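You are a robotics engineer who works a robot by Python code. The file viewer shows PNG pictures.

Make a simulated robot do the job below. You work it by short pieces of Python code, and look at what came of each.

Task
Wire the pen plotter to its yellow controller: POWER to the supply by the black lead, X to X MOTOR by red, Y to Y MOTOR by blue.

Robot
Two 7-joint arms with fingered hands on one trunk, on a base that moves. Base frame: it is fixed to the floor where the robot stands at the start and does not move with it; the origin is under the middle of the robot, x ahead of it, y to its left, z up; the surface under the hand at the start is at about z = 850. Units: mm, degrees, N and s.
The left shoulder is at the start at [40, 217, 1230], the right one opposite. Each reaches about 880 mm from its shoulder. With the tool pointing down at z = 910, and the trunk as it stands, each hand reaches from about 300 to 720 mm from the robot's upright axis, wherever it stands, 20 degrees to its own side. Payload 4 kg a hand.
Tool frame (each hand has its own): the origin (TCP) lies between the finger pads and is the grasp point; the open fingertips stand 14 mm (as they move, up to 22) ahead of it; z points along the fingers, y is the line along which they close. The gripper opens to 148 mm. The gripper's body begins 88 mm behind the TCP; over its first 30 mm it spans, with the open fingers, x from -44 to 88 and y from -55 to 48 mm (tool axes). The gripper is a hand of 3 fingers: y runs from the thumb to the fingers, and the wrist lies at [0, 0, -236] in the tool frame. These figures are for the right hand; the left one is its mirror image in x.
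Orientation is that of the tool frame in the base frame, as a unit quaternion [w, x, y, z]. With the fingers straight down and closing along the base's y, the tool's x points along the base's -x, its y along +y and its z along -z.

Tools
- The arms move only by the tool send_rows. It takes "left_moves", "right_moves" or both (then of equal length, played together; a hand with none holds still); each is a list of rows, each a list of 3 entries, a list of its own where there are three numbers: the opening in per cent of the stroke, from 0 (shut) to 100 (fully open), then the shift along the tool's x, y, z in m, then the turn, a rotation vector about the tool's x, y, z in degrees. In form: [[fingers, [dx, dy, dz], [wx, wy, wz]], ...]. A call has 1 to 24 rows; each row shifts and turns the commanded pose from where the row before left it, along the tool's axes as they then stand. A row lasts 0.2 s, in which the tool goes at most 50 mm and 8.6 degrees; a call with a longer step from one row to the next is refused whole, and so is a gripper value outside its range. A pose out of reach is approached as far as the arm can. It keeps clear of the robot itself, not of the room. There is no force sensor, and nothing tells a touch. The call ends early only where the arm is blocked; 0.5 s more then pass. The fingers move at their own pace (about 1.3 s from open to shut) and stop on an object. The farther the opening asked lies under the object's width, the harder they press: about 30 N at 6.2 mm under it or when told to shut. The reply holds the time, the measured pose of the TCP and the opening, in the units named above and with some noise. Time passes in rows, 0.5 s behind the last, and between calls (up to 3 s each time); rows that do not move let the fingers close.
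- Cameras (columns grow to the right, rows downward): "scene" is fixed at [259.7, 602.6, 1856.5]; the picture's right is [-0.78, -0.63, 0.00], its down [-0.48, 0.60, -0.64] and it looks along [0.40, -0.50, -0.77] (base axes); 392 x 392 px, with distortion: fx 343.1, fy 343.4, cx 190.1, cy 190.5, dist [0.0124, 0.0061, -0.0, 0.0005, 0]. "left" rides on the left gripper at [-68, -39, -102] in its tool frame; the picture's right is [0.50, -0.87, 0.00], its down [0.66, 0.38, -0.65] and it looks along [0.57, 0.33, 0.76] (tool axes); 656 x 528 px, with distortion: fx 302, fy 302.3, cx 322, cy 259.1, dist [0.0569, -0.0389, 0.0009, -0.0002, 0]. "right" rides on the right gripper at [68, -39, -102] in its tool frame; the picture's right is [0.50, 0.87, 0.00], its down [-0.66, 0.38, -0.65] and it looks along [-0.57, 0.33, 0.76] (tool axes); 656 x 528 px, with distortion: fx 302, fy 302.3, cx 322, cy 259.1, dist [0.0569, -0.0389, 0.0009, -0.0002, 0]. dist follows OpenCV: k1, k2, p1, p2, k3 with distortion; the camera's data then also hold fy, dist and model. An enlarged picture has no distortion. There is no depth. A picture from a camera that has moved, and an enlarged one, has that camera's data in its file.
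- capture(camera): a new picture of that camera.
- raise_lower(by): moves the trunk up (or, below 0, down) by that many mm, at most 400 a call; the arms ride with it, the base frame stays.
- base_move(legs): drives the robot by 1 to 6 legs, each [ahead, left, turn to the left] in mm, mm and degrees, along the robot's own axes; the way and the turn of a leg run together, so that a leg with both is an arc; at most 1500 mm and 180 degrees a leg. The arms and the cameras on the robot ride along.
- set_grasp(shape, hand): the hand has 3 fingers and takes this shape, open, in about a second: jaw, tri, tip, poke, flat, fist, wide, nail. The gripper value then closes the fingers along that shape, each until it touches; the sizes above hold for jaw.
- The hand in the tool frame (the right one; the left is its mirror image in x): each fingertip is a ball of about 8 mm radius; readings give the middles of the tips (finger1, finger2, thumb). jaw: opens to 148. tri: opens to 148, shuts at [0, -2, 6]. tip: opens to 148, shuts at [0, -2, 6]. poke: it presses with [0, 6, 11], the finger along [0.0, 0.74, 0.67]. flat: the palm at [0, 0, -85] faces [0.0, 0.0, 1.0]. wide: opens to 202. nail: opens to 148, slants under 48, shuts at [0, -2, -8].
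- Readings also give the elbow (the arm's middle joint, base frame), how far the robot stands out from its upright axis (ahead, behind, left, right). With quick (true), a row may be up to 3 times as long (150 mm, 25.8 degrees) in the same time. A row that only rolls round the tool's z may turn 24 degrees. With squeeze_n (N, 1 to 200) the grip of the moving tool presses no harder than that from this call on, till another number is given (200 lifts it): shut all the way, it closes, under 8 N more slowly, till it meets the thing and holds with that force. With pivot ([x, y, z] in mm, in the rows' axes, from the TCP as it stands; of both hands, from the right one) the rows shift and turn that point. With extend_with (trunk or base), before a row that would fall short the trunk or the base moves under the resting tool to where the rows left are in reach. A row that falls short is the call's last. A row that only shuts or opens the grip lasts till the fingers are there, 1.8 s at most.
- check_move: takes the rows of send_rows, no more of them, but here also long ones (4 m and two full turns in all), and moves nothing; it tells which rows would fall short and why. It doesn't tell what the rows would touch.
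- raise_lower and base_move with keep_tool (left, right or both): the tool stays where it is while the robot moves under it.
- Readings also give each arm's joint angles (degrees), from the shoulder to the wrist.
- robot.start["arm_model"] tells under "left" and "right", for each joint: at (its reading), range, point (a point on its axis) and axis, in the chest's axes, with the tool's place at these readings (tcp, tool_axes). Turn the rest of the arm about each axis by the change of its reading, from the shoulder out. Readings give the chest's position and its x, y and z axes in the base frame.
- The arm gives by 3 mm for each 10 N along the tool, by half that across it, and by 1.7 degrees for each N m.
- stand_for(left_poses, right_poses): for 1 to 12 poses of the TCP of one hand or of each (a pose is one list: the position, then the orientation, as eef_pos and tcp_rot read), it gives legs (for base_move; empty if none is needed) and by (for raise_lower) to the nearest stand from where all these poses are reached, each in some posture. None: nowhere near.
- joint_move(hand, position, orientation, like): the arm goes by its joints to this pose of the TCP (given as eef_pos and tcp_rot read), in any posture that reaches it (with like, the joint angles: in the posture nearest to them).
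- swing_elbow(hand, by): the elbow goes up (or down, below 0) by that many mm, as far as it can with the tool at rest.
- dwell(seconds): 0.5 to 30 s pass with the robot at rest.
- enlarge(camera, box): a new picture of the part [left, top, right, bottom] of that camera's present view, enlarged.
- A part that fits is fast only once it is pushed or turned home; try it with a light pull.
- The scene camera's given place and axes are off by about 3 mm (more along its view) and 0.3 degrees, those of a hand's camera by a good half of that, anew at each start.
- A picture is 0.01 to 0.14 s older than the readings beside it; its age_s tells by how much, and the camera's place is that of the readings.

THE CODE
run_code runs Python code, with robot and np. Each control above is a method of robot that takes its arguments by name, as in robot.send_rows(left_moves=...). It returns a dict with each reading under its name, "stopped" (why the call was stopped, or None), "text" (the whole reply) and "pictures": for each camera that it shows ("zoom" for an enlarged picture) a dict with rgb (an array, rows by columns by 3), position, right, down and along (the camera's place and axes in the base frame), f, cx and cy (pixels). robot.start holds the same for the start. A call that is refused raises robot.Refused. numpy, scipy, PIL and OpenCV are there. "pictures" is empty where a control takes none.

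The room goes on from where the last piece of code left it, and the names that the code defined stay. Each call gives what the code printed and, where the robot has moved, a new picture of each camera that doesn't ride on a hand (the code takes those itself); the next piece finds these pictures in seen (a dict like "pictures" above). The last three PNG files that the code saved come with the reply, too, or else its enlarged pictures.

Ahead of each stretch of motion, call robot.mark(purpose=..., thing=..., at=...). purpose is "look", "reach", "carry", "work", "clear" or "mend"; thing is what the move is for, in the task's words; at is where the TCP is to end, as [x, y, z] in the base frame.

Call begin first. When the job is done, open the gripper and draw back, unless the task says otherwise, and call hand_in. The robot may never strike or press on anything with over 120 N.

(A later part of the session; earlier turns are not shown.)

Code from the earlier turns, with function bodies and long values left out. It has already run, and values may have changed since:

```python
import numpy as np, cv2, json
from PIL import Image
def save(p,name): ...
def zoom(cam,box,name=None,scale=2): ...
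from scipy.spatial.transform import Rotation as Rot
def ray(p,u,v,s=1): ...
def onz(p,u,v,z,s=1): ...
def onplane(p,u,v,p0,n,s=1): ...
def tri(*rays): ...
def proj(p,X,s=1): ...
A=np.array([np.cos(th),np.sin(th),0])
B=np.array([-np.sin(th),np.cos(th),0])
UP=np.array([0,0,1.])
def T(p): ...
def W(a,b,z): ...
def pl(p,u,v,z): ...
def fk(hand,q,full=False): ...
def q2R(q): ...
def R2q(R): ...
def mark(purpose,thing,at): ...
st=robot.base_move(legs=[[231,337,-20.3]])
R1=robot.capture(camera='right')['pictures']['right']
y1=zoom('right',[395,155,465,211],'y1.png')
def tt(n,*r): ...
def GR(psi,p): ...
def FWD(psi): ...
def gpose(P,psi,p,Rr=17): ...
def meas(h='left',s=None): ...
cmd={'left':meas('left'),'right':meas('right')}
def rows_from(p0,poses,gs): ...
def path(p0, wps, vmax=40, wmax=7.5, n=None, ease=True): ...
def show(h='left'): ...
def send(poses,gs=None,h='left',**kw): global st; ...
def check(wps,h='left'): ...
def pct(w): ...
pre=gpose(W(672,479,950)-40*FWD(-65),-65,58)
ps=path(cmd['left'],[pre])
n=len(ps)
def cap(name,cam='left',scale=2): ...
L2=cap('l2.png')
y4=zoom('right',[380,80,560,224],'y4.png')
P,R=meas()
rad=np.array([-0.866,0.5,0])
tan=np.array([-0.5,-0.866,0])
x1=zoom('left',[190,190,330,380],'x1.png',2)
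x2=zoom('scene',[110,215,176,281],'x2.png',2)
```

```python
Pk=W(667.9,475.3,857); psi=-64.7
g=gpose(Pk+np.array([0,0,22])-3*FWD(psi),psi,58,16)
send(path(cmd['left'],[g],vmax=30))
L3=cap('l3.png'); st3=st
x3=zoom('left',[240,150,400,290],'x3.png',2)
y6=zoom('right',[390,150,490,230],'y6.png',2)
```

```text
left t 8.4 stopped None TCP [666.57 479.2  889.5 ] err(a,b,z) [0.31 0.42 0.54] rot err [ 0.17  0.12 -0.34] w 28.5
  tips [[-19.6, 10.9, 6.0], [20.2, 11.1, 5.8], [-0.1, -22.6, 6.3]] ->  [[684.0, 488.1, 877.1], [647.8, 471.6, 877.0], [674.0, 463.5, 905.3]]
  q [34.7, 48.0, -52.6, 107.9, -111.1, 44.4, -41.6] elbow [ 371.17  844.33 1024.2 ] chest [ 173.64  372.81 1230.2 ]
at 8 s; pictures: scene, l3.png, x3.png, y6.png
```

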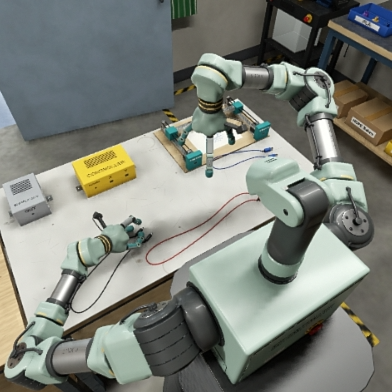

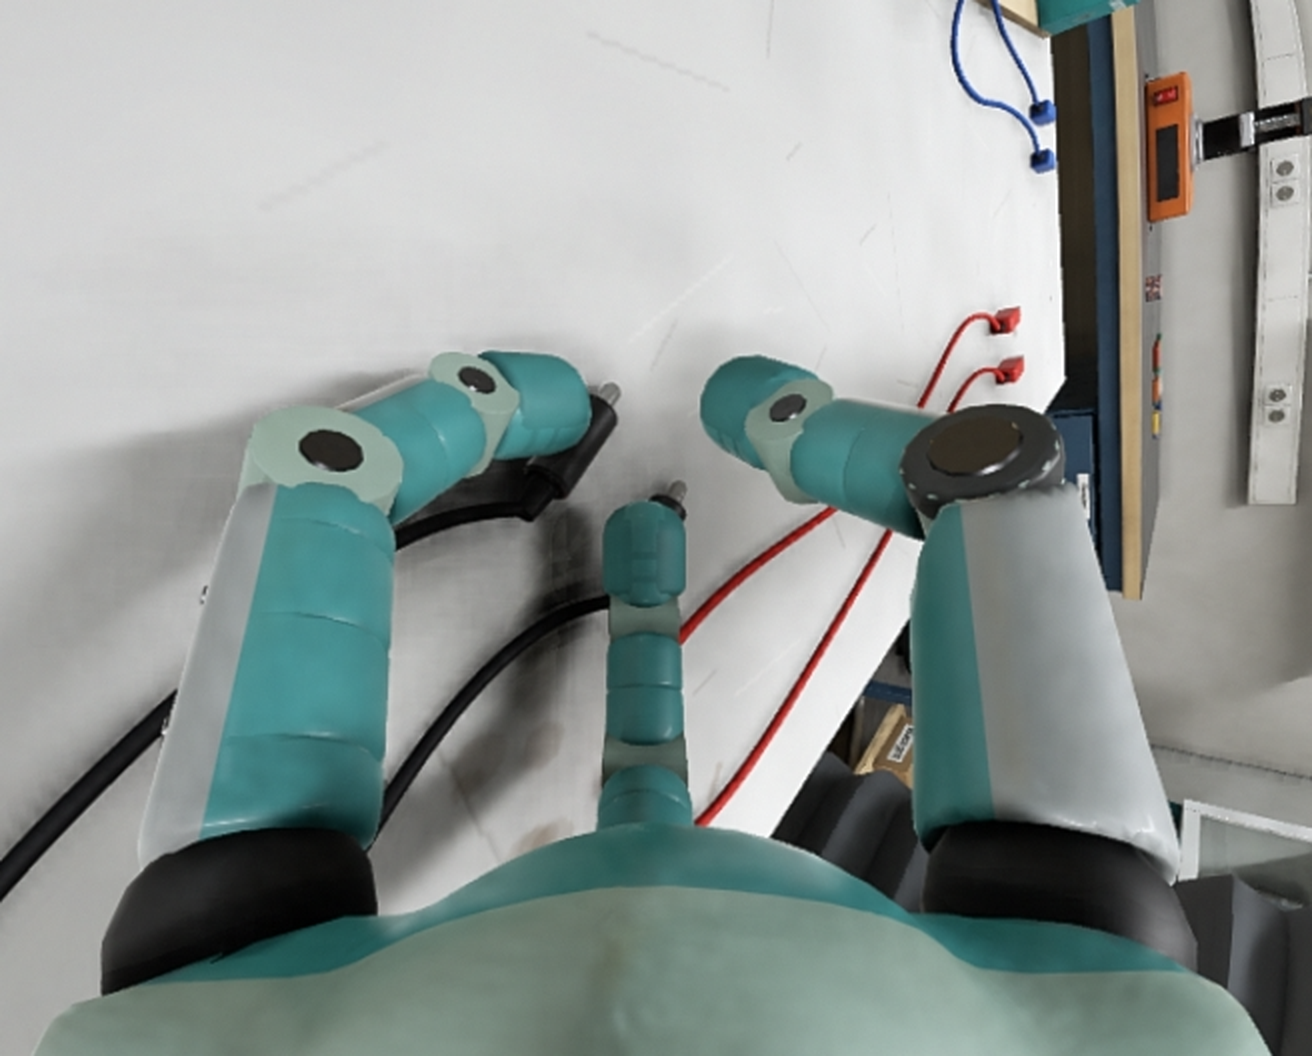

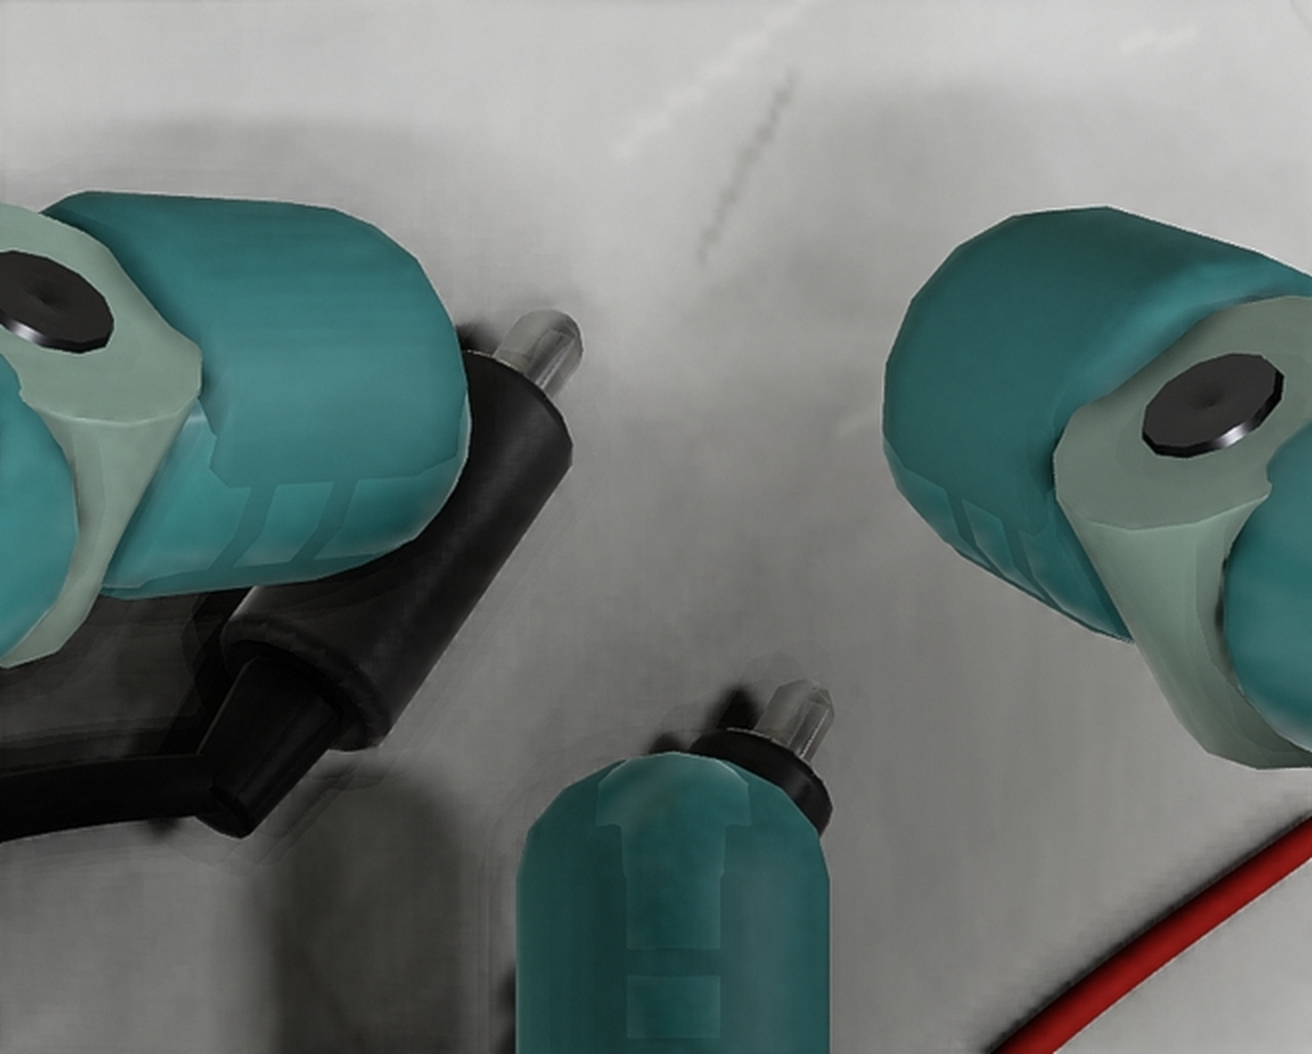

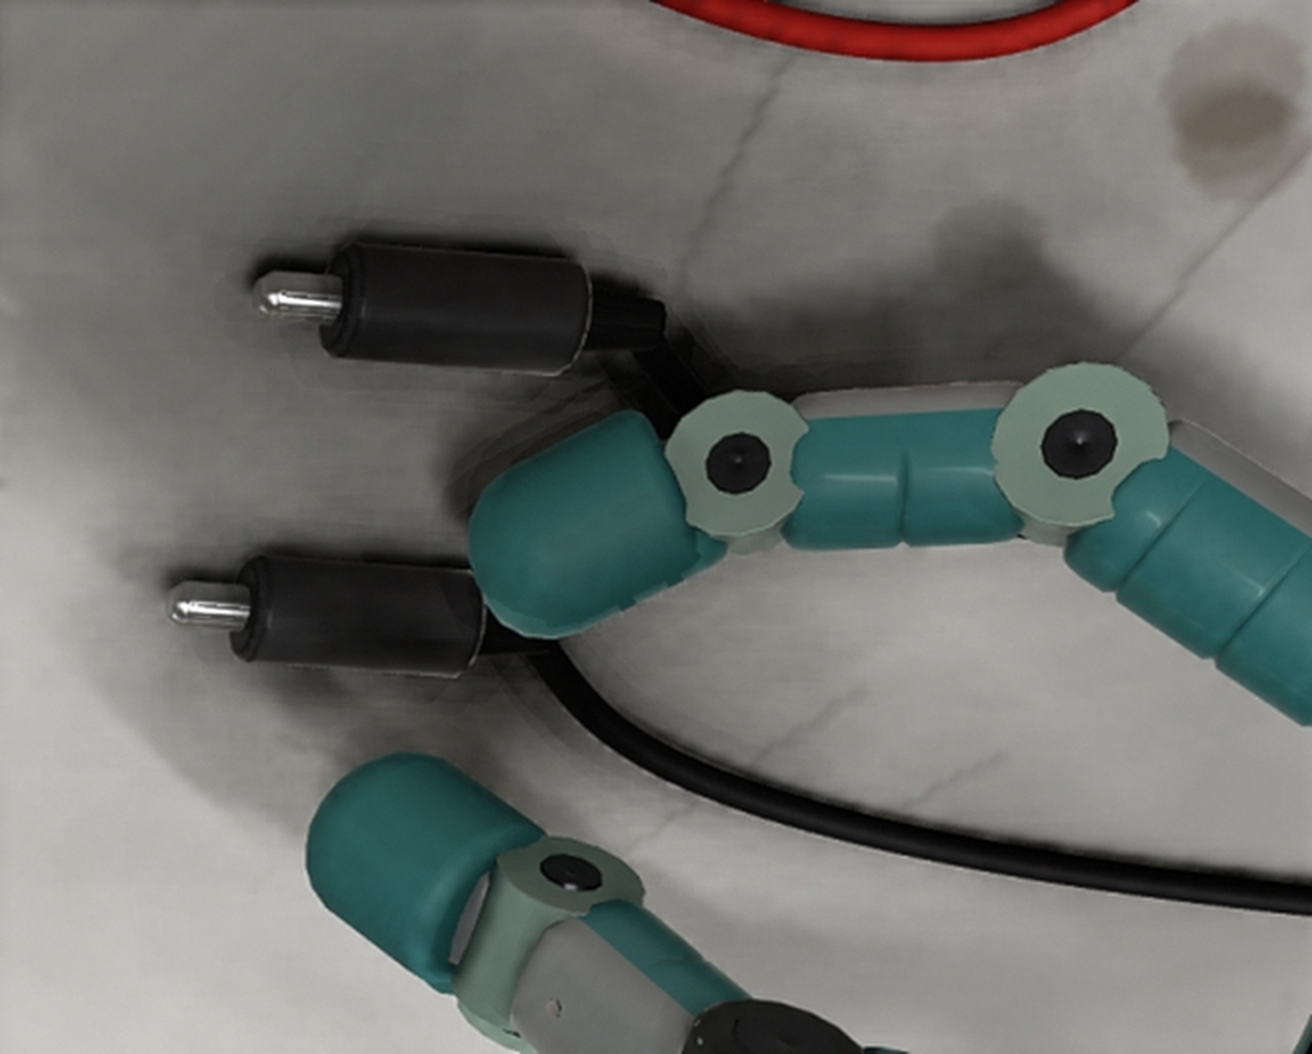

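```python
for l2,l3 in [((519,101),(587,33)),((636,132),(728,89)),((301,228),(260,208)),((372,187),(387,145)),((966,128),(1043,111)),((966,172),(1043,160))]:
    tt('scr',ray(L2,*l2,2),ray(L3,*l3,2))
tt('near tip ctr',ray(x1,857,142,2),ray(x3,803,708,2))
tt('near tip ctr LR',ray(y6,276,293,2),ray(x3,803,708,2))
tt('far tip ctr LR',ray(y6,190,603,2),ray(x3,549,342,2))
tt('far boot LR',ray(y1,688,820,2),ray(x3,228,810,2))
P,R=meas()
tips=[P+R@np.array(t) for t in st['left_fingertips']]
print('tips in right cam',proj(y6,tips,2), 'r px',8/np.dot(tips[1]-y6['position'],y6['along'])*y6['f']*2)
for z in (853,854.5,856): print(z,T(onz(x3,549,342,z,2)),T(onz(x3,228,810,z,2)),T(onz(x3,300,685,z,2)))
print('cam in tool',R.T@(L3['position']-P))
```

```text
scr [769.46 417.79 853.91] [0.35, 0.35]
scr [760.32 352.22 853.14] [0.26, 0.26]
scr [727.64 524.89 877.02] [0.03, 0.03]
scr [737.19 499.32 873.04] [0.25, 0.25]
scr [ 766.53 -155.38  857.56] [0.21, 0.21]
scr [ 727.38 -143.72  857.47] [0.28, 0.28]
near tip ctr [645.14 427.01 852.77] [0.72, 0.72]
near tip ctr LR [645.13 428.85 854.64] [1.27, 1.27]
far tip ctr LR [681.16 446.5  855.12] [1.34, 1.34]
far boot LR [660.74 486.92 855.85] [1.93, 1.93]
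tips in right cam [[467.61 871.93]
 [578.08 579.75]
 [429.99 850.31]] r px 69.47372969135063
853 [682.07 443.81 853.  ] [661.59 484.23 853.  ] [667.  475.5 853. ]
854.5 [682.3  445.29 854.5 ] [662.06 485.23 854.5 ] [667.41 476.6  854.5 ]
856 [682.53 446.77 856.  ] [662.54 486.22 856.  ] [667.82 477.69 856.  ]
cam in tool [ -67.89  -39.84 -101.2 ]
at 8 s; pictures: none, as the robot has not moved
```

```python
from scipy.optimize import least_squares
from PIL import ImageDraw
def dirv(psi,el=0): return FWD(psi)*np.cos(np.radians(el))+UP*np.sin(np.radians(el))
def frame(psi,el=0,roll=0):
    f=dirv(psi,el); l=np.cross(UP,f); l/=np.linalg.norm(l); u=np.cross(f,l); r=np.radians(roll)
    return f,l*np.cos(r)+u*np.sin(r),u*np.cos(r)-l*np.sin(r)
def black_lines(tip,psi,el=0):
    f,l,u=frame(psi,el); t=np.linspace(0,2*np.pi,25); out=[]
    for s,r in [(0,1.4),(1.6,2.75),(10,2.75),(10,5.7),(11,6.5),(38,6.5),(39,5.7),(39,3.6),(48,2.6)]:
        out.append(tip-s*f+r*(np.outer(np.cos(t),l)+np.outer(np.sin(t),u)))
    return out
def overlay(p,lines,name,s=2,gain=1.0):
    rgb=(255*(p['rgb']/255.)**(1/gain)).astype(np.uint8)
    im=Image.fromarray(rgb); im=im.resize((im.width*s,im.height*s),Image.LANCZOS); d=ImageDraw.Draw(im)
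    for L in lines:
        q=proj(p,L,s)
        if len(q)==1: d.ellipse([q[0,0]-3,q[0,1]-3,q[0,0]+3,q[0,1]+3],outline=(255,0,255))
        else: d.line([tuple(x) for x in q],fill=(0,255,0),width=1)
    im.save(name)
def linedist(r,p,f):
    o,d=r; n=np.cross(d,f); return np.dot(p-o,n)/np.linalg.norm(n)
def res(x):
    tip=W(x[0],x[1],854.5); f=dirv(x[2]); out=[]
    for uv,r in [((571,459),6.5),((392,724),6.5),((232,617),6.5),((565,397),2.75),((580,362),2.75),((497,348),2.75),((517,321),2.75),((228,810),0)]:
        out.append(abs(linedist(ray(x3,*uv,2),tip,f))-r)
    out+=list((proj(x3,tip-2.2*f,2)[0]-[549,342])/14)
    return out
so=least_squares(res,[683,443,-64]); print(so.x,so.fun)
overlay(x3,black_lines(W(so.x[0],so.x[1],854.5),so.x[2]),'o.png',gain=1.8)
for Lp,g_ in ((L2,pre),(L3,g)):
    print(g_[1].T@(Lp['position']-g_[0]), (g_[1].T@np.c_[Lp['right'],Lp['down'],Lp['along']]*100).round(2).tolist())
```

```text
[683.29 443.35 -63.71] [-0.34 -0.39  0.16  0.52 -0.02  0.05  0.01  0.42 -0.01 -0.01]
[ -66.49  -39.78 -101.86] [[49.8, 65.65, 56.67], [-86.72, 37.48, 32.8], [0.29, -65.47, 75.59]]
[ -68.78  -40.7  -101.19] [[50.26, 65.15, 56.83], [-86.45, 37.92, 33.0], [-0.05, -65.72, 75.39]]
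at 8 s; pictures: o.png
```

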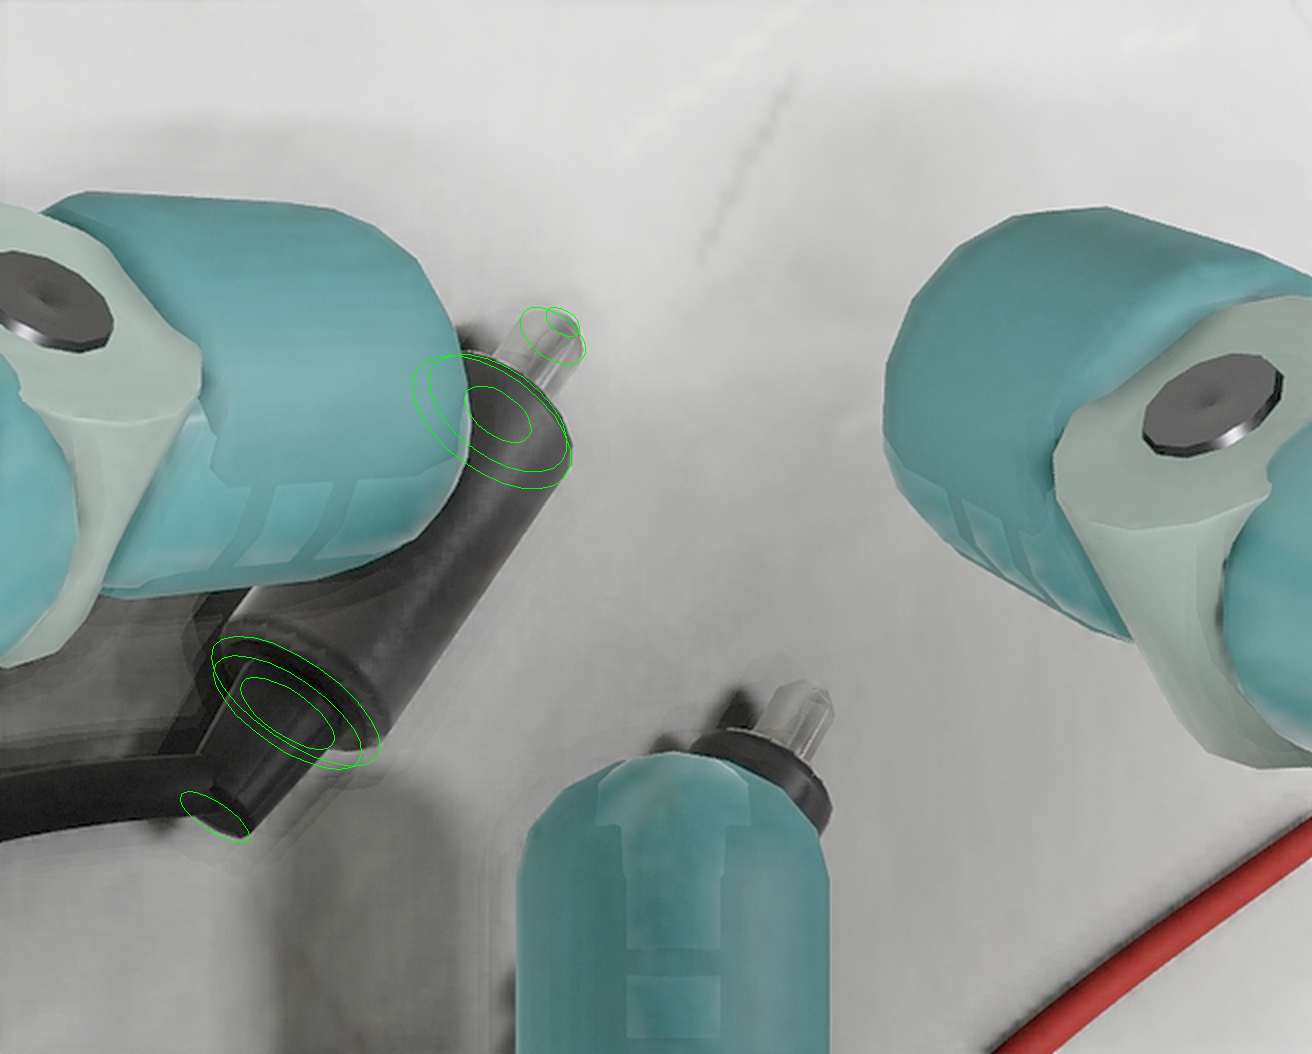

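```python
MP=np.array([-67.8,-39.2,-102.]); MR=np.c_[[0.5,-0.866,0],[0.6539,0.3775,-0.6558],[0.5678,0.3279,0.7549]]
MR=Rot.from_matrix(MR).as_matrix()
def fix(p,pose=None):
    P,R=pose or p.get('cmd') or cmd['left']; q=dict(p); C=R@MR
    q.update(position=P+R@MP,right=C[:,0],down=C[:,1],along=C[:,2],cmd=(P,R),raw=p.get('raw',{k:p[k] for k in ('position','right','down','along')})); return q
def ball(p,c,r=8):
    d=c-p['position']; d/=np.linalg.norm(d); e1=np.cross(d,UP); e1/=np.linalg.norm(e1); e2=np.cross(d,e1); t=np.linspace(0,2*np.pi,33)
    return c+r*(np.outer(np.cos(t),e1)+np.outer(np.sin(t),e2))
def tipsR(Rr): return [np.array([-0.866*Rr,Rr/2,6]),np.array([0.866*Rr,Rr/2,6]),np.array([0,-Rr,6])]
x3f=fix(x3,g); x1f=fix(x1,pre); L2f=fix(L2,pre); L3f=fix(L3,g)
P,R=g
overlay(x3f,[ball(x3f,P+R@t) for t in tipsR(22.3)],'o.png',gain=1.5)
tt('near tip ctr',ray(x1f,857,142,2),ray(x3f,803,708,2))
for l2,l3 in [((519,101),(587,33)),((636,132),(728,89)),((966,128),(1043,111)),((966,172),(1043,160))]:
    tt('scr',ray(L2f,*l2,2),ray(L3f,*l3,2))
x3o=x3; x3=x3f
so=least_squares(res,[683,443,-64]); print(so.x,so.fun)
# symmetry of the joint caps
for n_,a_,b_ in [('PIP',(332,448),(977,446)),('DIP',(477,379),(788,407))]:
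    for uv,rad,tan in [(a_,[-0.866,0.5,0],[-0.5,-0.866,0]),(b_,[0,-1,0],[-1,0,0])]:
        rad=np.array(rad);tan=np.array(tan); X=R.T@(onplane(L3f,*uv,P+R@tan*9,R@tan,2)-P); print(n_,round(X@rad,1),round(X[2],1))
```

```text
near tip ctr [646.52 432.84 857.38] [0.08, 0.08]
scr [773.37 409.2  844.87] [0.24, 0.24]
scr [761.85 346.49 848.5 ] [0.35, 0.35]
scr [ 767.4  -167.4   855.24] [1.19, 1.19]
scr [ 727.53 -154.42  855.37] [1.19, 1.19]
[682.12 444.77 -63.54] [-0.37 -0.42  0.12  0.51 -0.04  0.03 -0.01  0.42 -0.02 -0.02]
PIP 51.6 -36.6
PIP 53.7 -37.7
DIP 38.9 -6.1
DIP 33.6 -11.0
at 8 s; pictures: o.png
```

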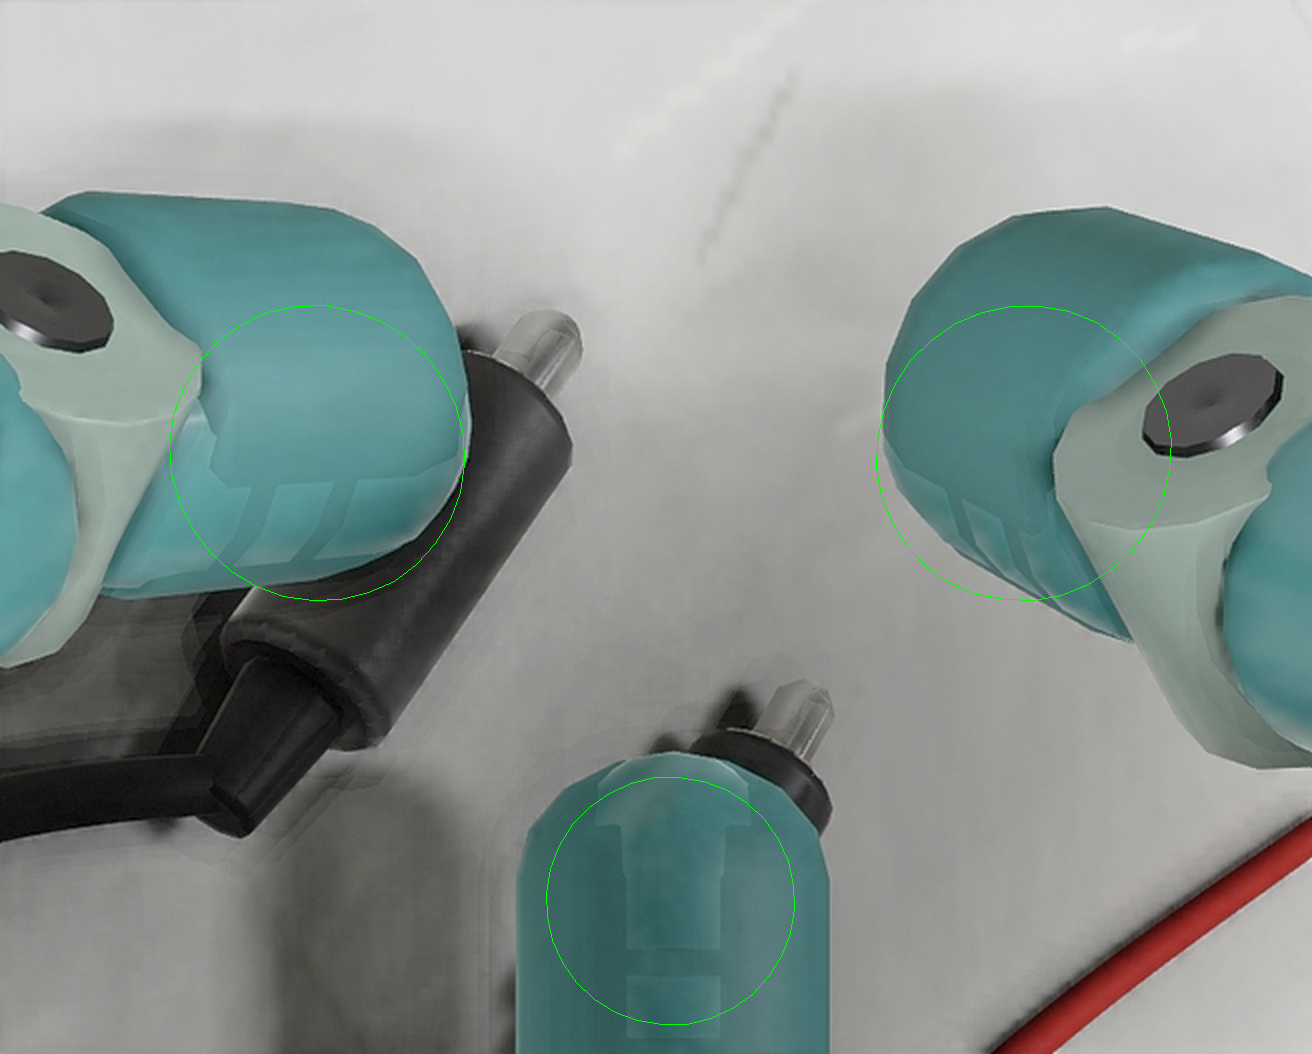

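```python
psi=-63.8; tipB=W(682.35,446.3,856)
Pk=tipB-32.5*FWD(psi); Pk[2]=860.3
g4=gpose(Pk,psi,58,16.5)
ps=path(cmd['left'],[g4],n=4)
send(ps,[pct(29),pct(29),pct(24),pct(24)])
def Z(box,name=None,gain=1.4):
    z=fix(zoom('left',box))
    if name: overlay(z,[],name,gain=gain)
    return z
BOX=[240,150,400,290]
x4=Z(BOX); P,R=cmd['left']
overlay(x4,[ball(x4,P+R@t) for t in tipsR(20)]+black_lines(tipB,psi),'o.png',gain=1.6)
y7=zoom('right',[390,150,490,230],'y7.png',2)
print(T(x4['raw']['position']-x4['position']))
```

```text
left t 9.8 stopped None TCP [668.2  476.82 872.  ] err(a,b,z) [0.52 0.72 1.52] rot err [-0.27  0.1  -0.01] w 23.2
  tips [[-17.0, 9.4, 6.0], [17.4, 8.7, 6.2], [0.6, -19.6, 5.5]] ->  [[683.5, 484.2, 860.8], [652.9, 468.5, 861.4], [674.3, 463.1, 885.8]]
  q [32.9, 46.8, -52.7, 106.2, -111.9, 42.2, -41.6] elbow [ 368.05  839.23 1014.7 ] chest [ 173.42  372.83 1230.2 ]
[-0.38  0.23 -0.17]
at 10 s; pictures: scene, o.png, y7.png
```

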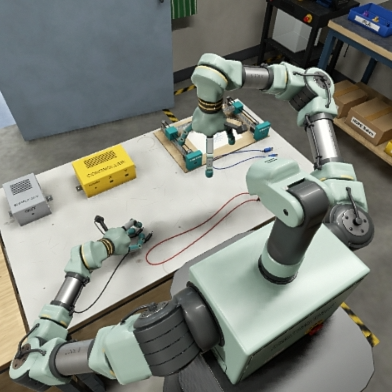

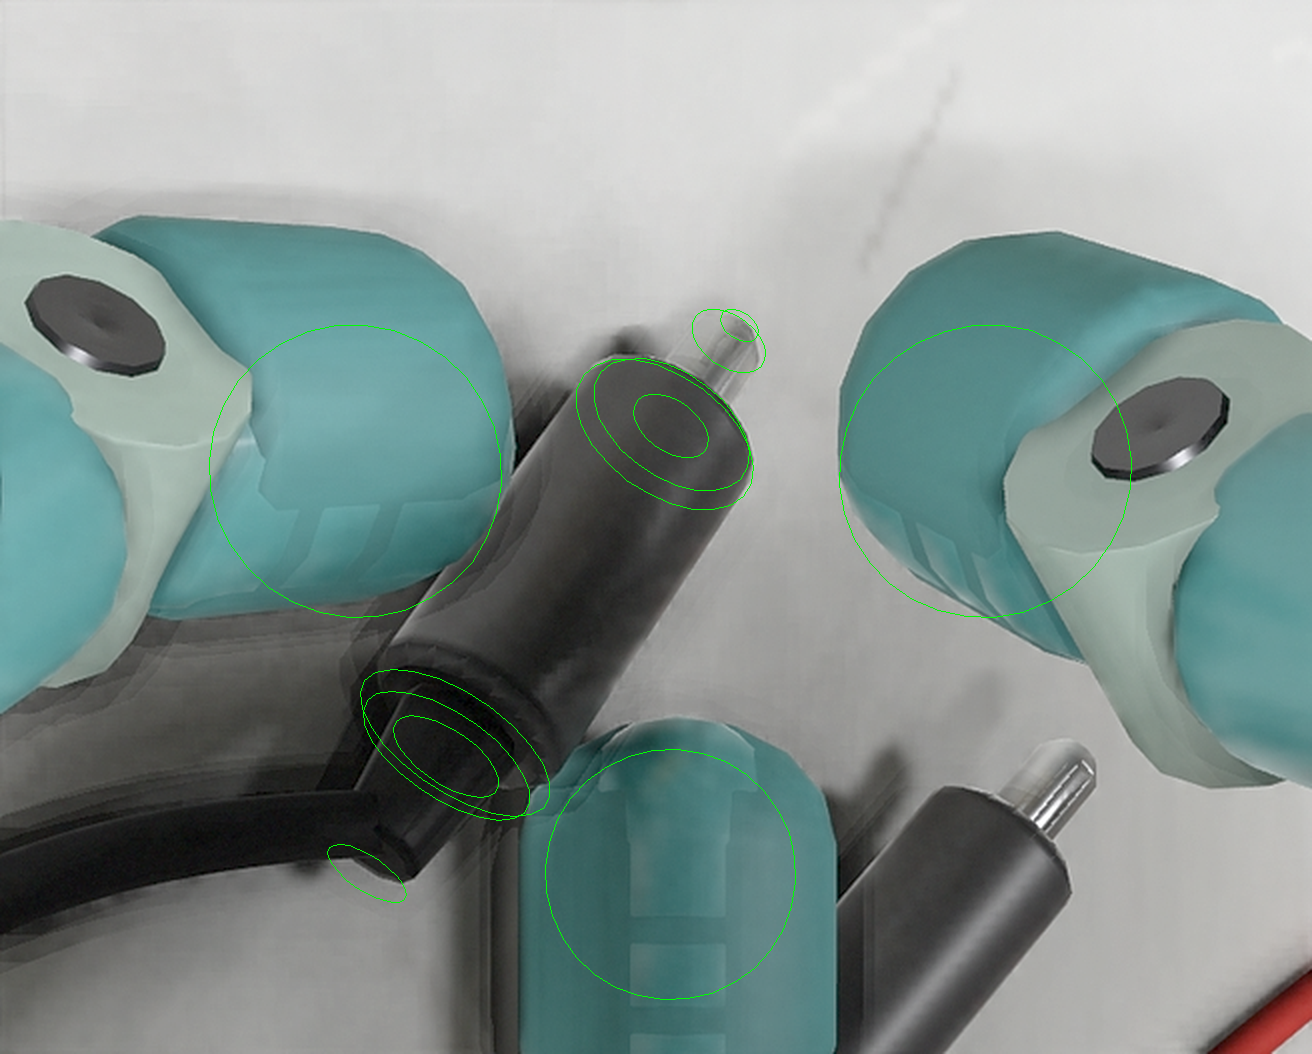

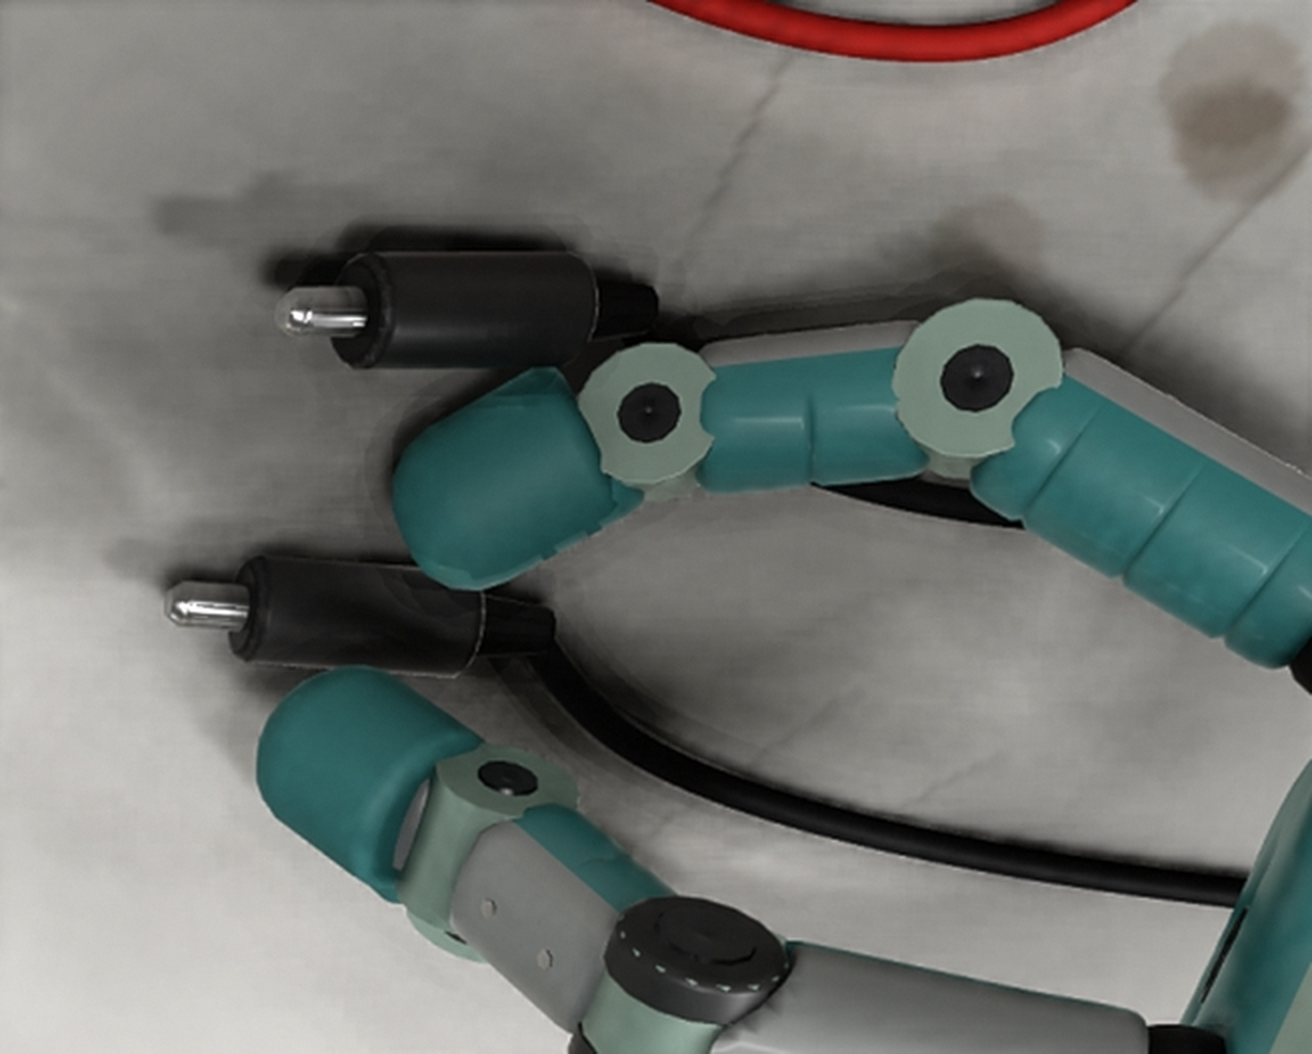

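```python
g5=(g4[0]-np.array([0,0,0.8]),g4[1])
send([g5,g5,g5],pct(7),squeeze_n=22)
def look(name='o.png',lines=(),box=None,gain=1.6):
    z=Z(box or BOX); P,R=cmd['left']
    overlay(z,[ball(z,P+R@np.array(t)) for t in st['left_fingertips']]+list(lines),name,gain=gain); return z
x5=look(lines=black_lines(tipB,psi))
y8=zoom('right',[390,150,490,230],'y8.png',2)
```

```text
left t 11.8 stopped None TCP [667.87 477.13 872.5 ] err(a,b,z) [0.19 1.02 2.82] rot err [-0.27  0.1  -0.01] w 8.7
  tips [[-8.7, 5.5, 4.5], [10.6, 2.4, 3.7], [0.2, -10.0, 5.2]] ->  [[676.1, 480.1, 865.4], [659.2, 470.8, 868.5], [672.0, 468.4, 878.3]]
  q [32.8, 46.9, -52.6, 106.2, -111.8, 42.1, -41.7] elbow [ 368.05  839.23 1014.7 ] chest [ 173.27  372.67 1230.2 ]
at 12 s; pictures: scene, o.png, y8.png
```

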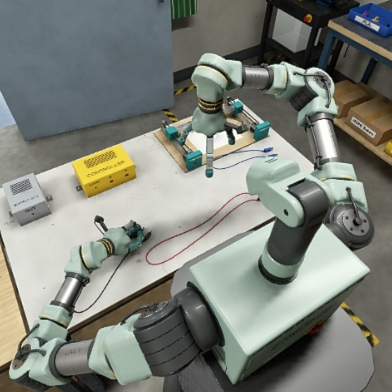

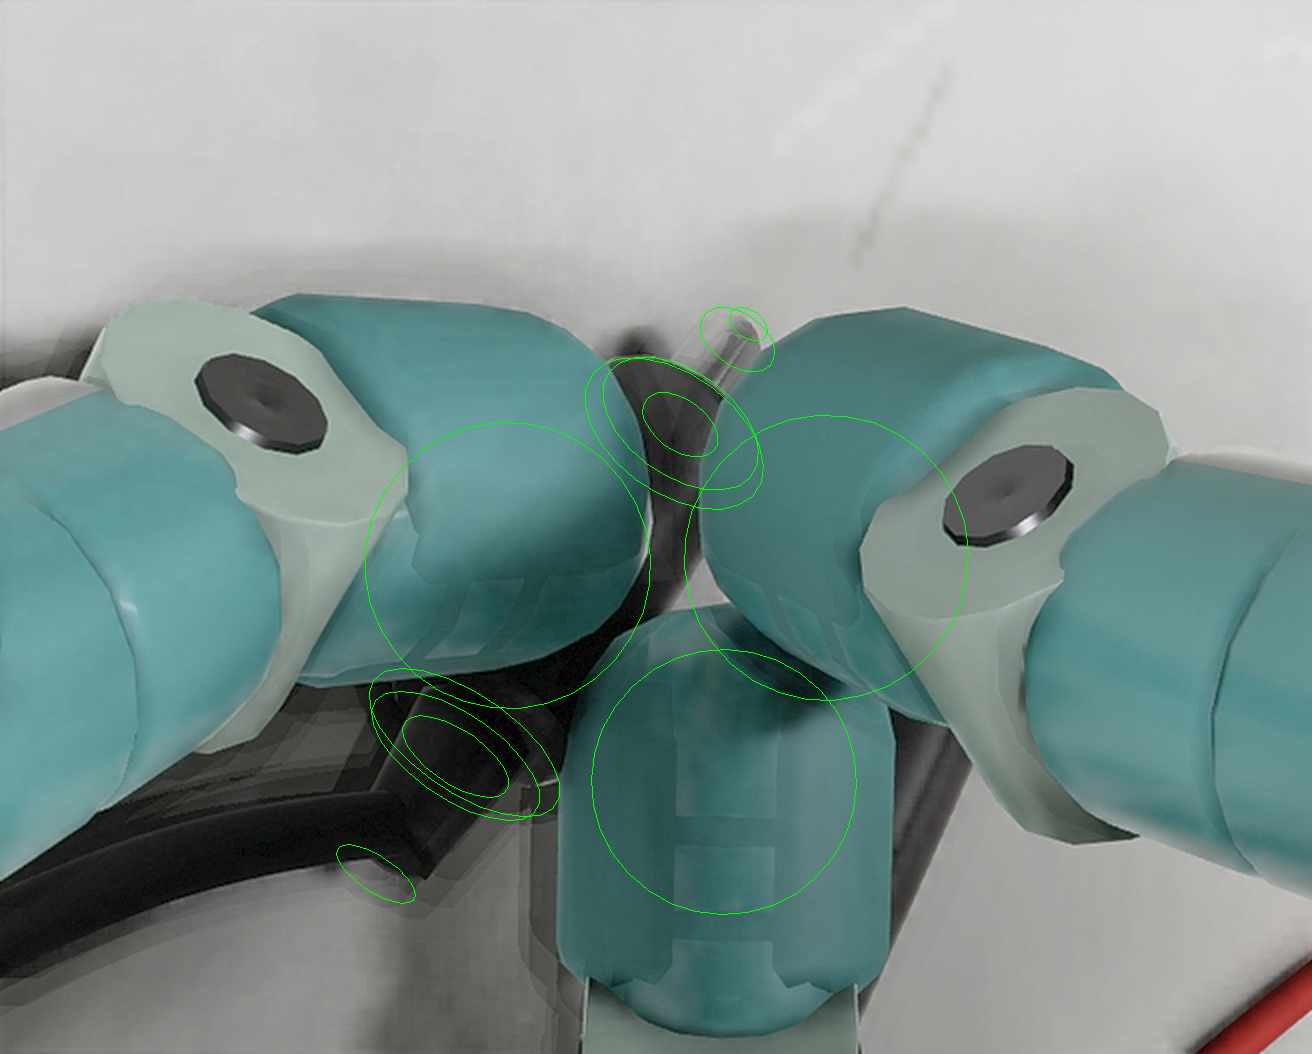

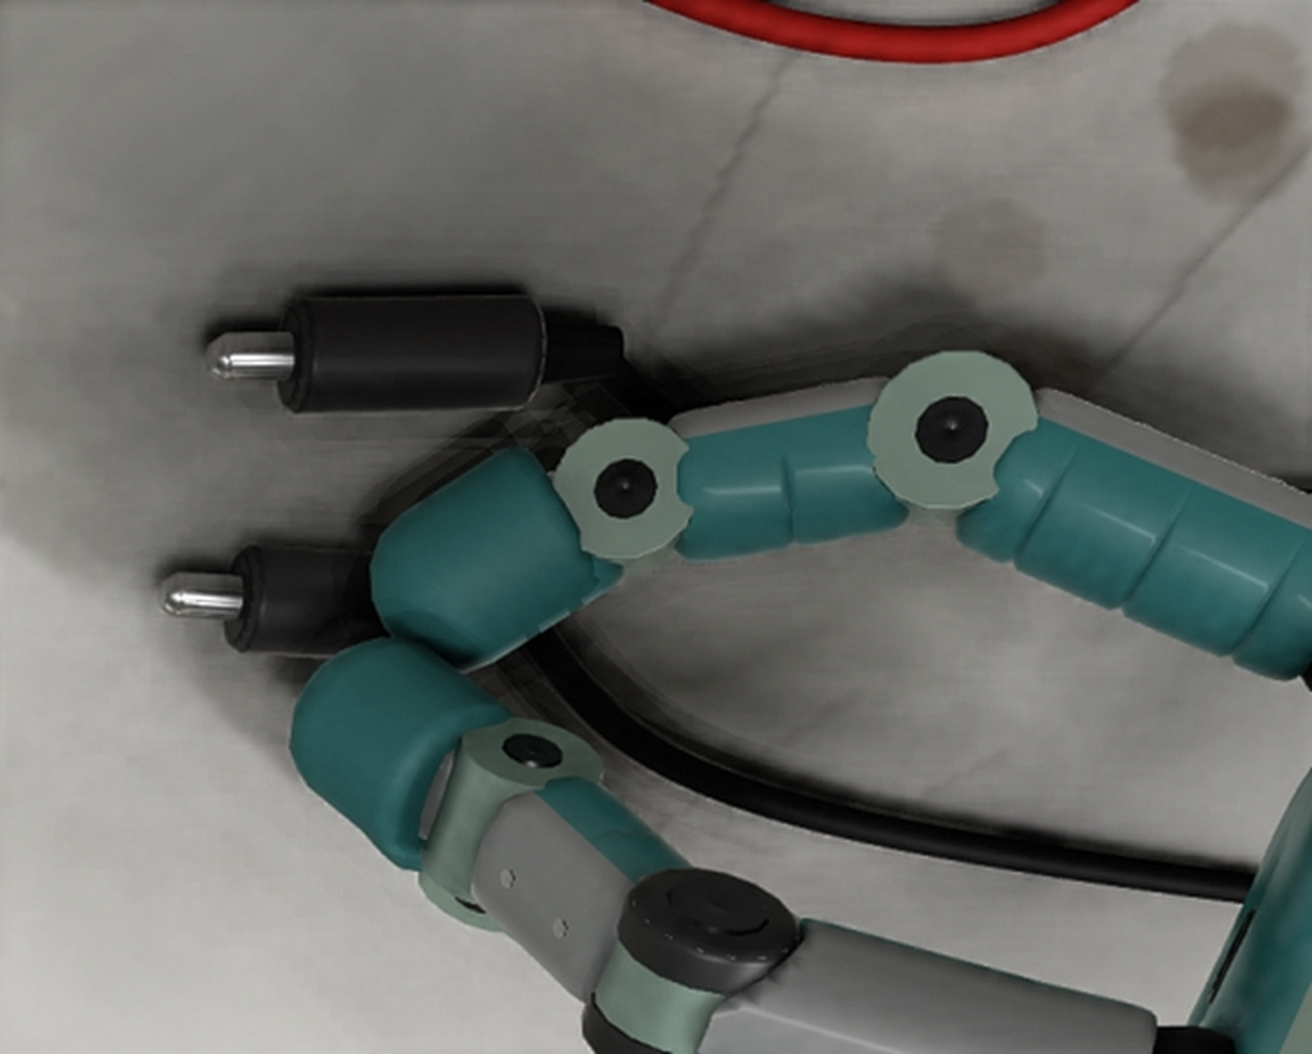

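```python
def ortho(p,a0,a1,b0,b1,z,res=0.4):
    aa=np.arange(a1,a0,-res); bb=np.arange(b1,b0,-res); Bm,Am=np.meshgrid(bb,aa)
    X=Am.reshape(-1,1)*A+Bm.reshape(-1,1)*B+z*UP
    q=proj(p,X); dep=(X-p['position'])@p['along']; q[dep<1]=-1
    q=q.reshape(len(aa),len(bb),2).astype(np.float32)
    return cv2.remap(p['rgb'],q[...,0],q[...,1],cv2.INTER_CUBIC)
def hp(im,s=8):
    g=cv2.cvtColor(im,cv2.COLOR_RGB2GRAY).astype(np.float32); return cv2.GaussianBlur(g,(0,0),1)-cv2.GaussianBlur(g,(0,0),s)
L5=fix(robot.capture(camera='left')['pictures']['left'])
ims=[np.clip(128+12*hp(ortho(p,560,900,250,620,849,0.55)),0,255).astype(np.uint8) for p in (L2f,L3f,L5,R1)]
Image.fromarray(np.vstack([np.hstack(ims[:2]),np.hstack(ims[2:])])).save('o.png')
print(ims[0].shape)
```

```text
(619, 673)
at 12 s; pictures: o.png
```

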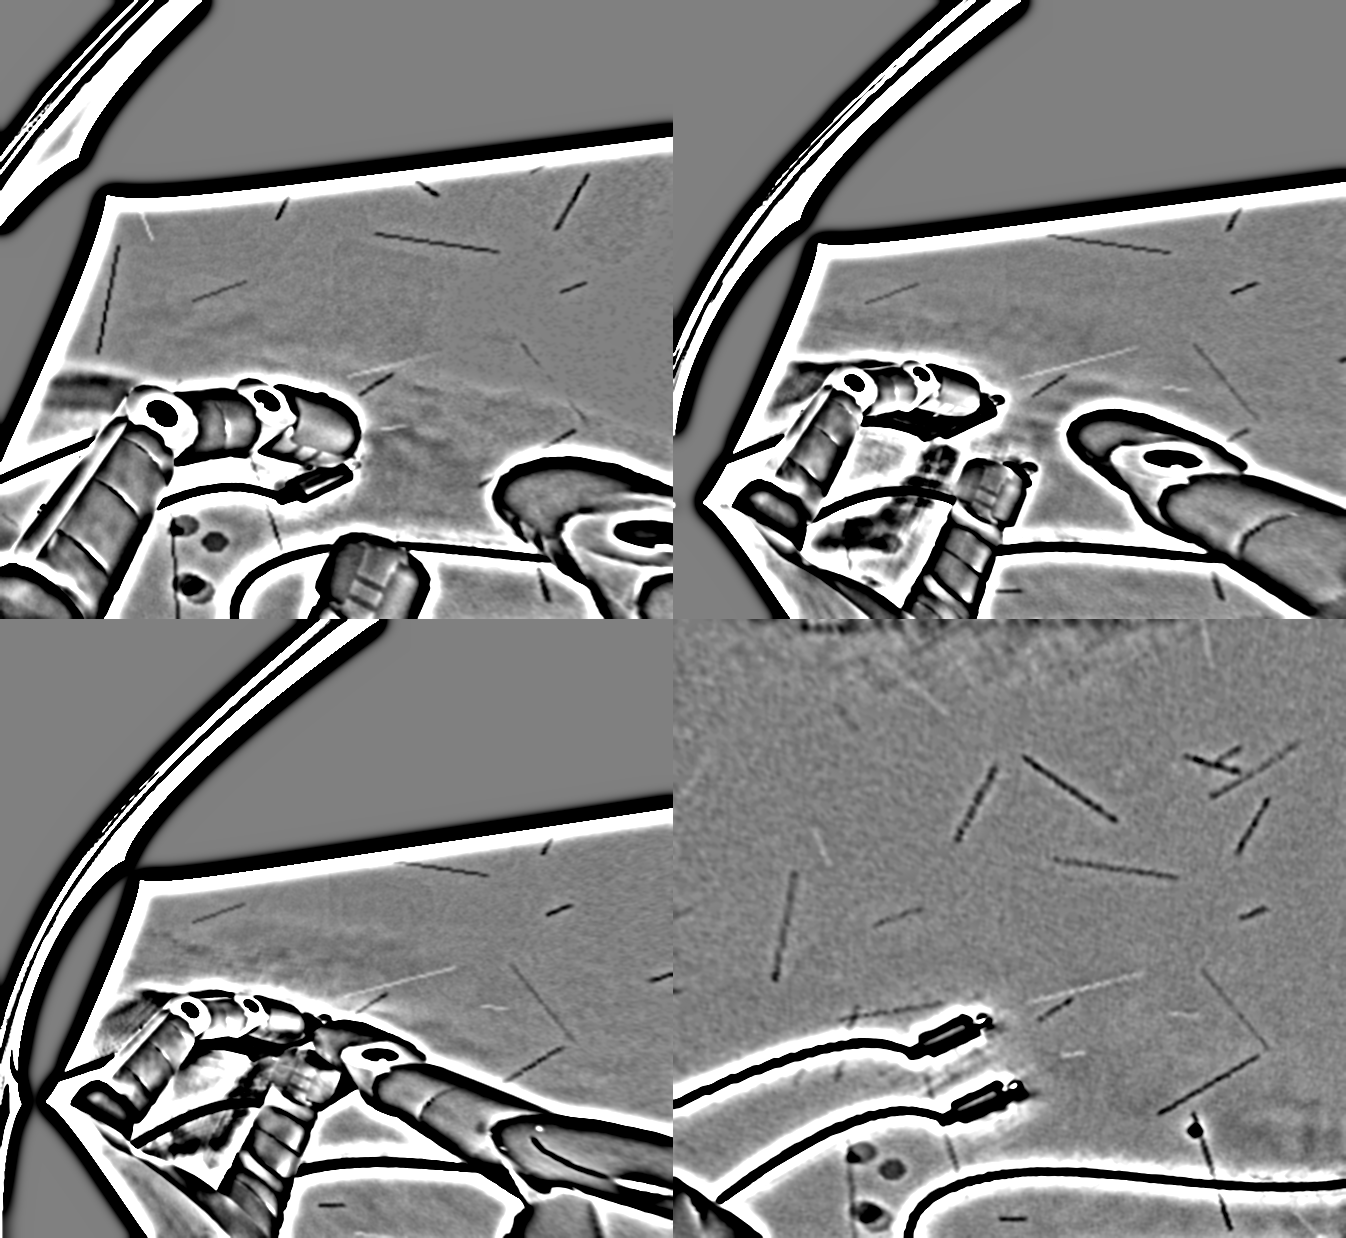

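```python
def oxy(u,v,res=0.55): return W(900-v*res,620-u*res,849)
O={n:hp(ortho(p,560,900,250,620,849,0.55)) for n,p in dict(L2=L2f,L3=L3f,L5=L5,R1=R1).items()}
PV=dict(L2=L2f,L3=L3f,L5=L5,R1=R1)
feat=[(219,293,34,16),(571,288,20,12),(377,387,20,14),(470,249,36,12),(440,355,34,10),(530,353,14,16),(502,388,18,8),(557,224,12,12),(566,434,16,10),(336,591,18,8),(545,585,10,16)]
obs=[]
for i,(u,v,w,h) in enumerate(feat):
    t=O['L3'][v-h:v+h+1,u-w:u+w+1]; obs.append((i,'L3',proj(L3f,oxy(u,v))[0]))
    for n in ('L2','L5','R1'):
        s=18; im=O[n][max(v-h-s,0):v+h+s+1,u-w-s:u+w+s+1]
        m=cv2.matchTemplate(im,t,cv2.TM_CCOEFF_NORMED); _,mx,_,(x,y)=cv2.minMaxLoc(m)
        if mx>0.72 and 0<x<m.shape[1]-1 and 0<y<m.shape[0]-1:
            dx=0.5*(m[y,x-1]-m[y,x+1])/(m[y,x-1]-2*m[y,x]+m[y,x+1]); dy=0.5*(m[y-1,x]-m[y+1,x])/(m[y-1,x]-2*m[y,x]+m[y+1,x])
            print(i,n,round(mx,2),round(x+dx-s,1),round(y+dy-s,1)); obs.append((i,n,proj(PV[n],oxy(u+x+dx-s,v+y+dy-s))[0]))
def pert(p,d):
    q=dict(p); Rm=Rot.from_rotvec(np.radians(d[3:6])).as_matrix()
    q.update(position=p['position']+d[:3],right=Rm@p['right'],down=Rm@p['down'],along=Rm@p['along']); return q
names=['L2','L3','L5','R1']; sig=dict(L2=(0.4,0.3),L3=(0.4,0.3),L5=(0.8,0.5),R1=(2.5,0.4))
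def rs(x):
    out=[]; cams={n:pert(PV[n],x[1+6*k:7+6*k]+(np.array([0,0.4,1.8,0,0,0]) if n=='L5' else 0)) for k,n in enumerate(names)}
    for k,n in enumerate(names): out+=list(x[1+6*k:4+6*k]/sig[n][0])+list(x[4+6*k:7+6*k]/sig[n][1])
    for i,n,uv in obs: out+=list((proj(cams[n],np.r_[x[25+2*i:27+2*i],x[0]])[0]-uv)/0.5)
    return np.array(out)
x0=np.r_[849,np.zeros(24),np.concatenate([oxy(f[0],f[1])[:2] for f in feat])]
so=least_squares(rs,x0,loss='soft_l1'); C=np.linalg.inv(so.jac.T@so.jac); print('z',so.x[0],np.sqrt(C[0,0]),so.x[1:25].reshape(4,6),so.cost)
```

```text
0 L2 0.86 -0.1 -2.1
0 L5 0.82 -1.0 0.8
0 R1 0.73 4.1 4.9
1 L2 0.94 2.6 -1.0
1 L5 0.95 -12.4 2.8
1 R1 0.88 9.2 6.2
2 L2 0.85 1.1 -1.8
2 R1 0.83 6.3 5.2
3 L2 0.96 1.1 -1.0
3 L5 0.89 -7.8 3.7
3 R1 0.87 8.2 5.8
4 L5 0.87 -6.9 0.2
4 R1 0.79 -12.3 11.0
5 L2 0.74 -1.2 -1.7
5 L5 0.8 -11.4 0.5
5 R1 0.79 8.2 6.9
6 L5 0.83 -8.8 -0.2
6 R1 0.75 8.2 7.5
7 L2 0.84 1.7 -1.3
7 L5 0.84 -14.1 9.0
7 R1 0.81 10.1 3.1
10 L2 0.97 -1.2 -1.7
10 R1 0.88 -11.3 9.4
z 847.3154555542756 1.82391104683481 [[-0.13  0.07  0.01 -0.12 -0.11 -0.13]
 [ 0.09 -0.2   0.   -0.18 -0.46 -0.21]
 [ 0.07  0.77 -0.01 -0.43 -0.33  0.04]
 [ 0.89 -1.18 -0.63 -0.14 -0.29  0.19]] 38.60396084584567
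at 12 s; pictures: none, as the robot has not moved
```

```python
ZT=847.3
x5c=pert(x5,[0,0.4,1.8,0,0,0]); x4c=pert(x4,[0,0.2,0.9,0,0,0])
for p,a_,b_ in [(x3f,(549,342),(228,810)),(x4c,(724,343),(385,855)),(x5c,(733,343),(400,853))]:
    t_=onz(p,*a_,ZT+6.5,2); e_=onz(p,*b_,ZT+6.5,2); d=T(t_-e_); print(T(t_),T(e_),np.degrees(np.arctan2(d[1],d[0])),np.linalg.norm(d))
for p,a_,b_ in [(y6,(190,603),(548,632)),(y7,(188,604),(548,632)),(y8,(184,595),None)]:
    t_=onz(p,*a_,ZT+6.5,2); print(T(t_))
print('near',T(onz(y8,230,356,ZT+6.5,2)),T(onz(y8,615,352,ZT+6.5,2)))
```

```text
[681.01 446.02 853.8 ] [660.66 485.9  853.8 ] -62.95849320789698 44.77831756073921
[681.05 444.87 853.8 ] [660.4  485.57 853.8 ] -63.10612011293185 45.64370379262985
[680.73 444.02 853.8 ] [659.94 484.57 853.8 ] -62.8561090610695 45.56667463095921
[680.26 447.51 853.8 ]
[680.42 447.46 853.8 ]
[679.48 446.24 853.8 ]
near [652.55 430.39 853.8 ] [629.52 468.96 853.8 ]
at 12 s; pictures: none, as the robot has not moved
```

```python
psi=-63.3; tipB=W(681.7,442.2,853.8); Pk=tipB-34*FWD(psi); Pk[2]=858.3
PIT=48
g6=gpose(Pk,psi,PIT,17.3)
mark('mend','black lead plug',g6[0])
up=lambda g,dz:(g[0]+np.array([0,0,dz]),g[1])
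ps=[gpose(Pk+[0,0,6],psi,54,17.3),gpose(Pk+[0,0,6],psi,49.5,17.3),up(g6,3),g6]
send(ps,pct(25))
x6=look(lines=black_lines(tipB,psi))
y9=zoom('right',[390,150,490,230],'y9.png',2)
```

```text
left t 13.3 stopped None TCP [667.91 472.45 869.6 ] err(a,b,z) [0.89 1.06 0.86] rot err [ 0.15  0.04 -0.14] w 23.3
  tips [[-19.1, 10.6, 6.8], [18.2, 9.7, 6.3], [0.1, -20.2, 5.5]] ->  [[684.1, 482.8, 857.2], [650.8, 466.0, 858.2], [675.7, 456.6, 880.9]]
  q [40.0, 45.5, -57.6, 108.9, -126.3, 54.5, -30.1] elbow [ 395.3   834.53 1028.6 ] chest [ 173.67  372.71 1230.2 ]
at 13 s; pictures: scene, o.png, y9.png
```

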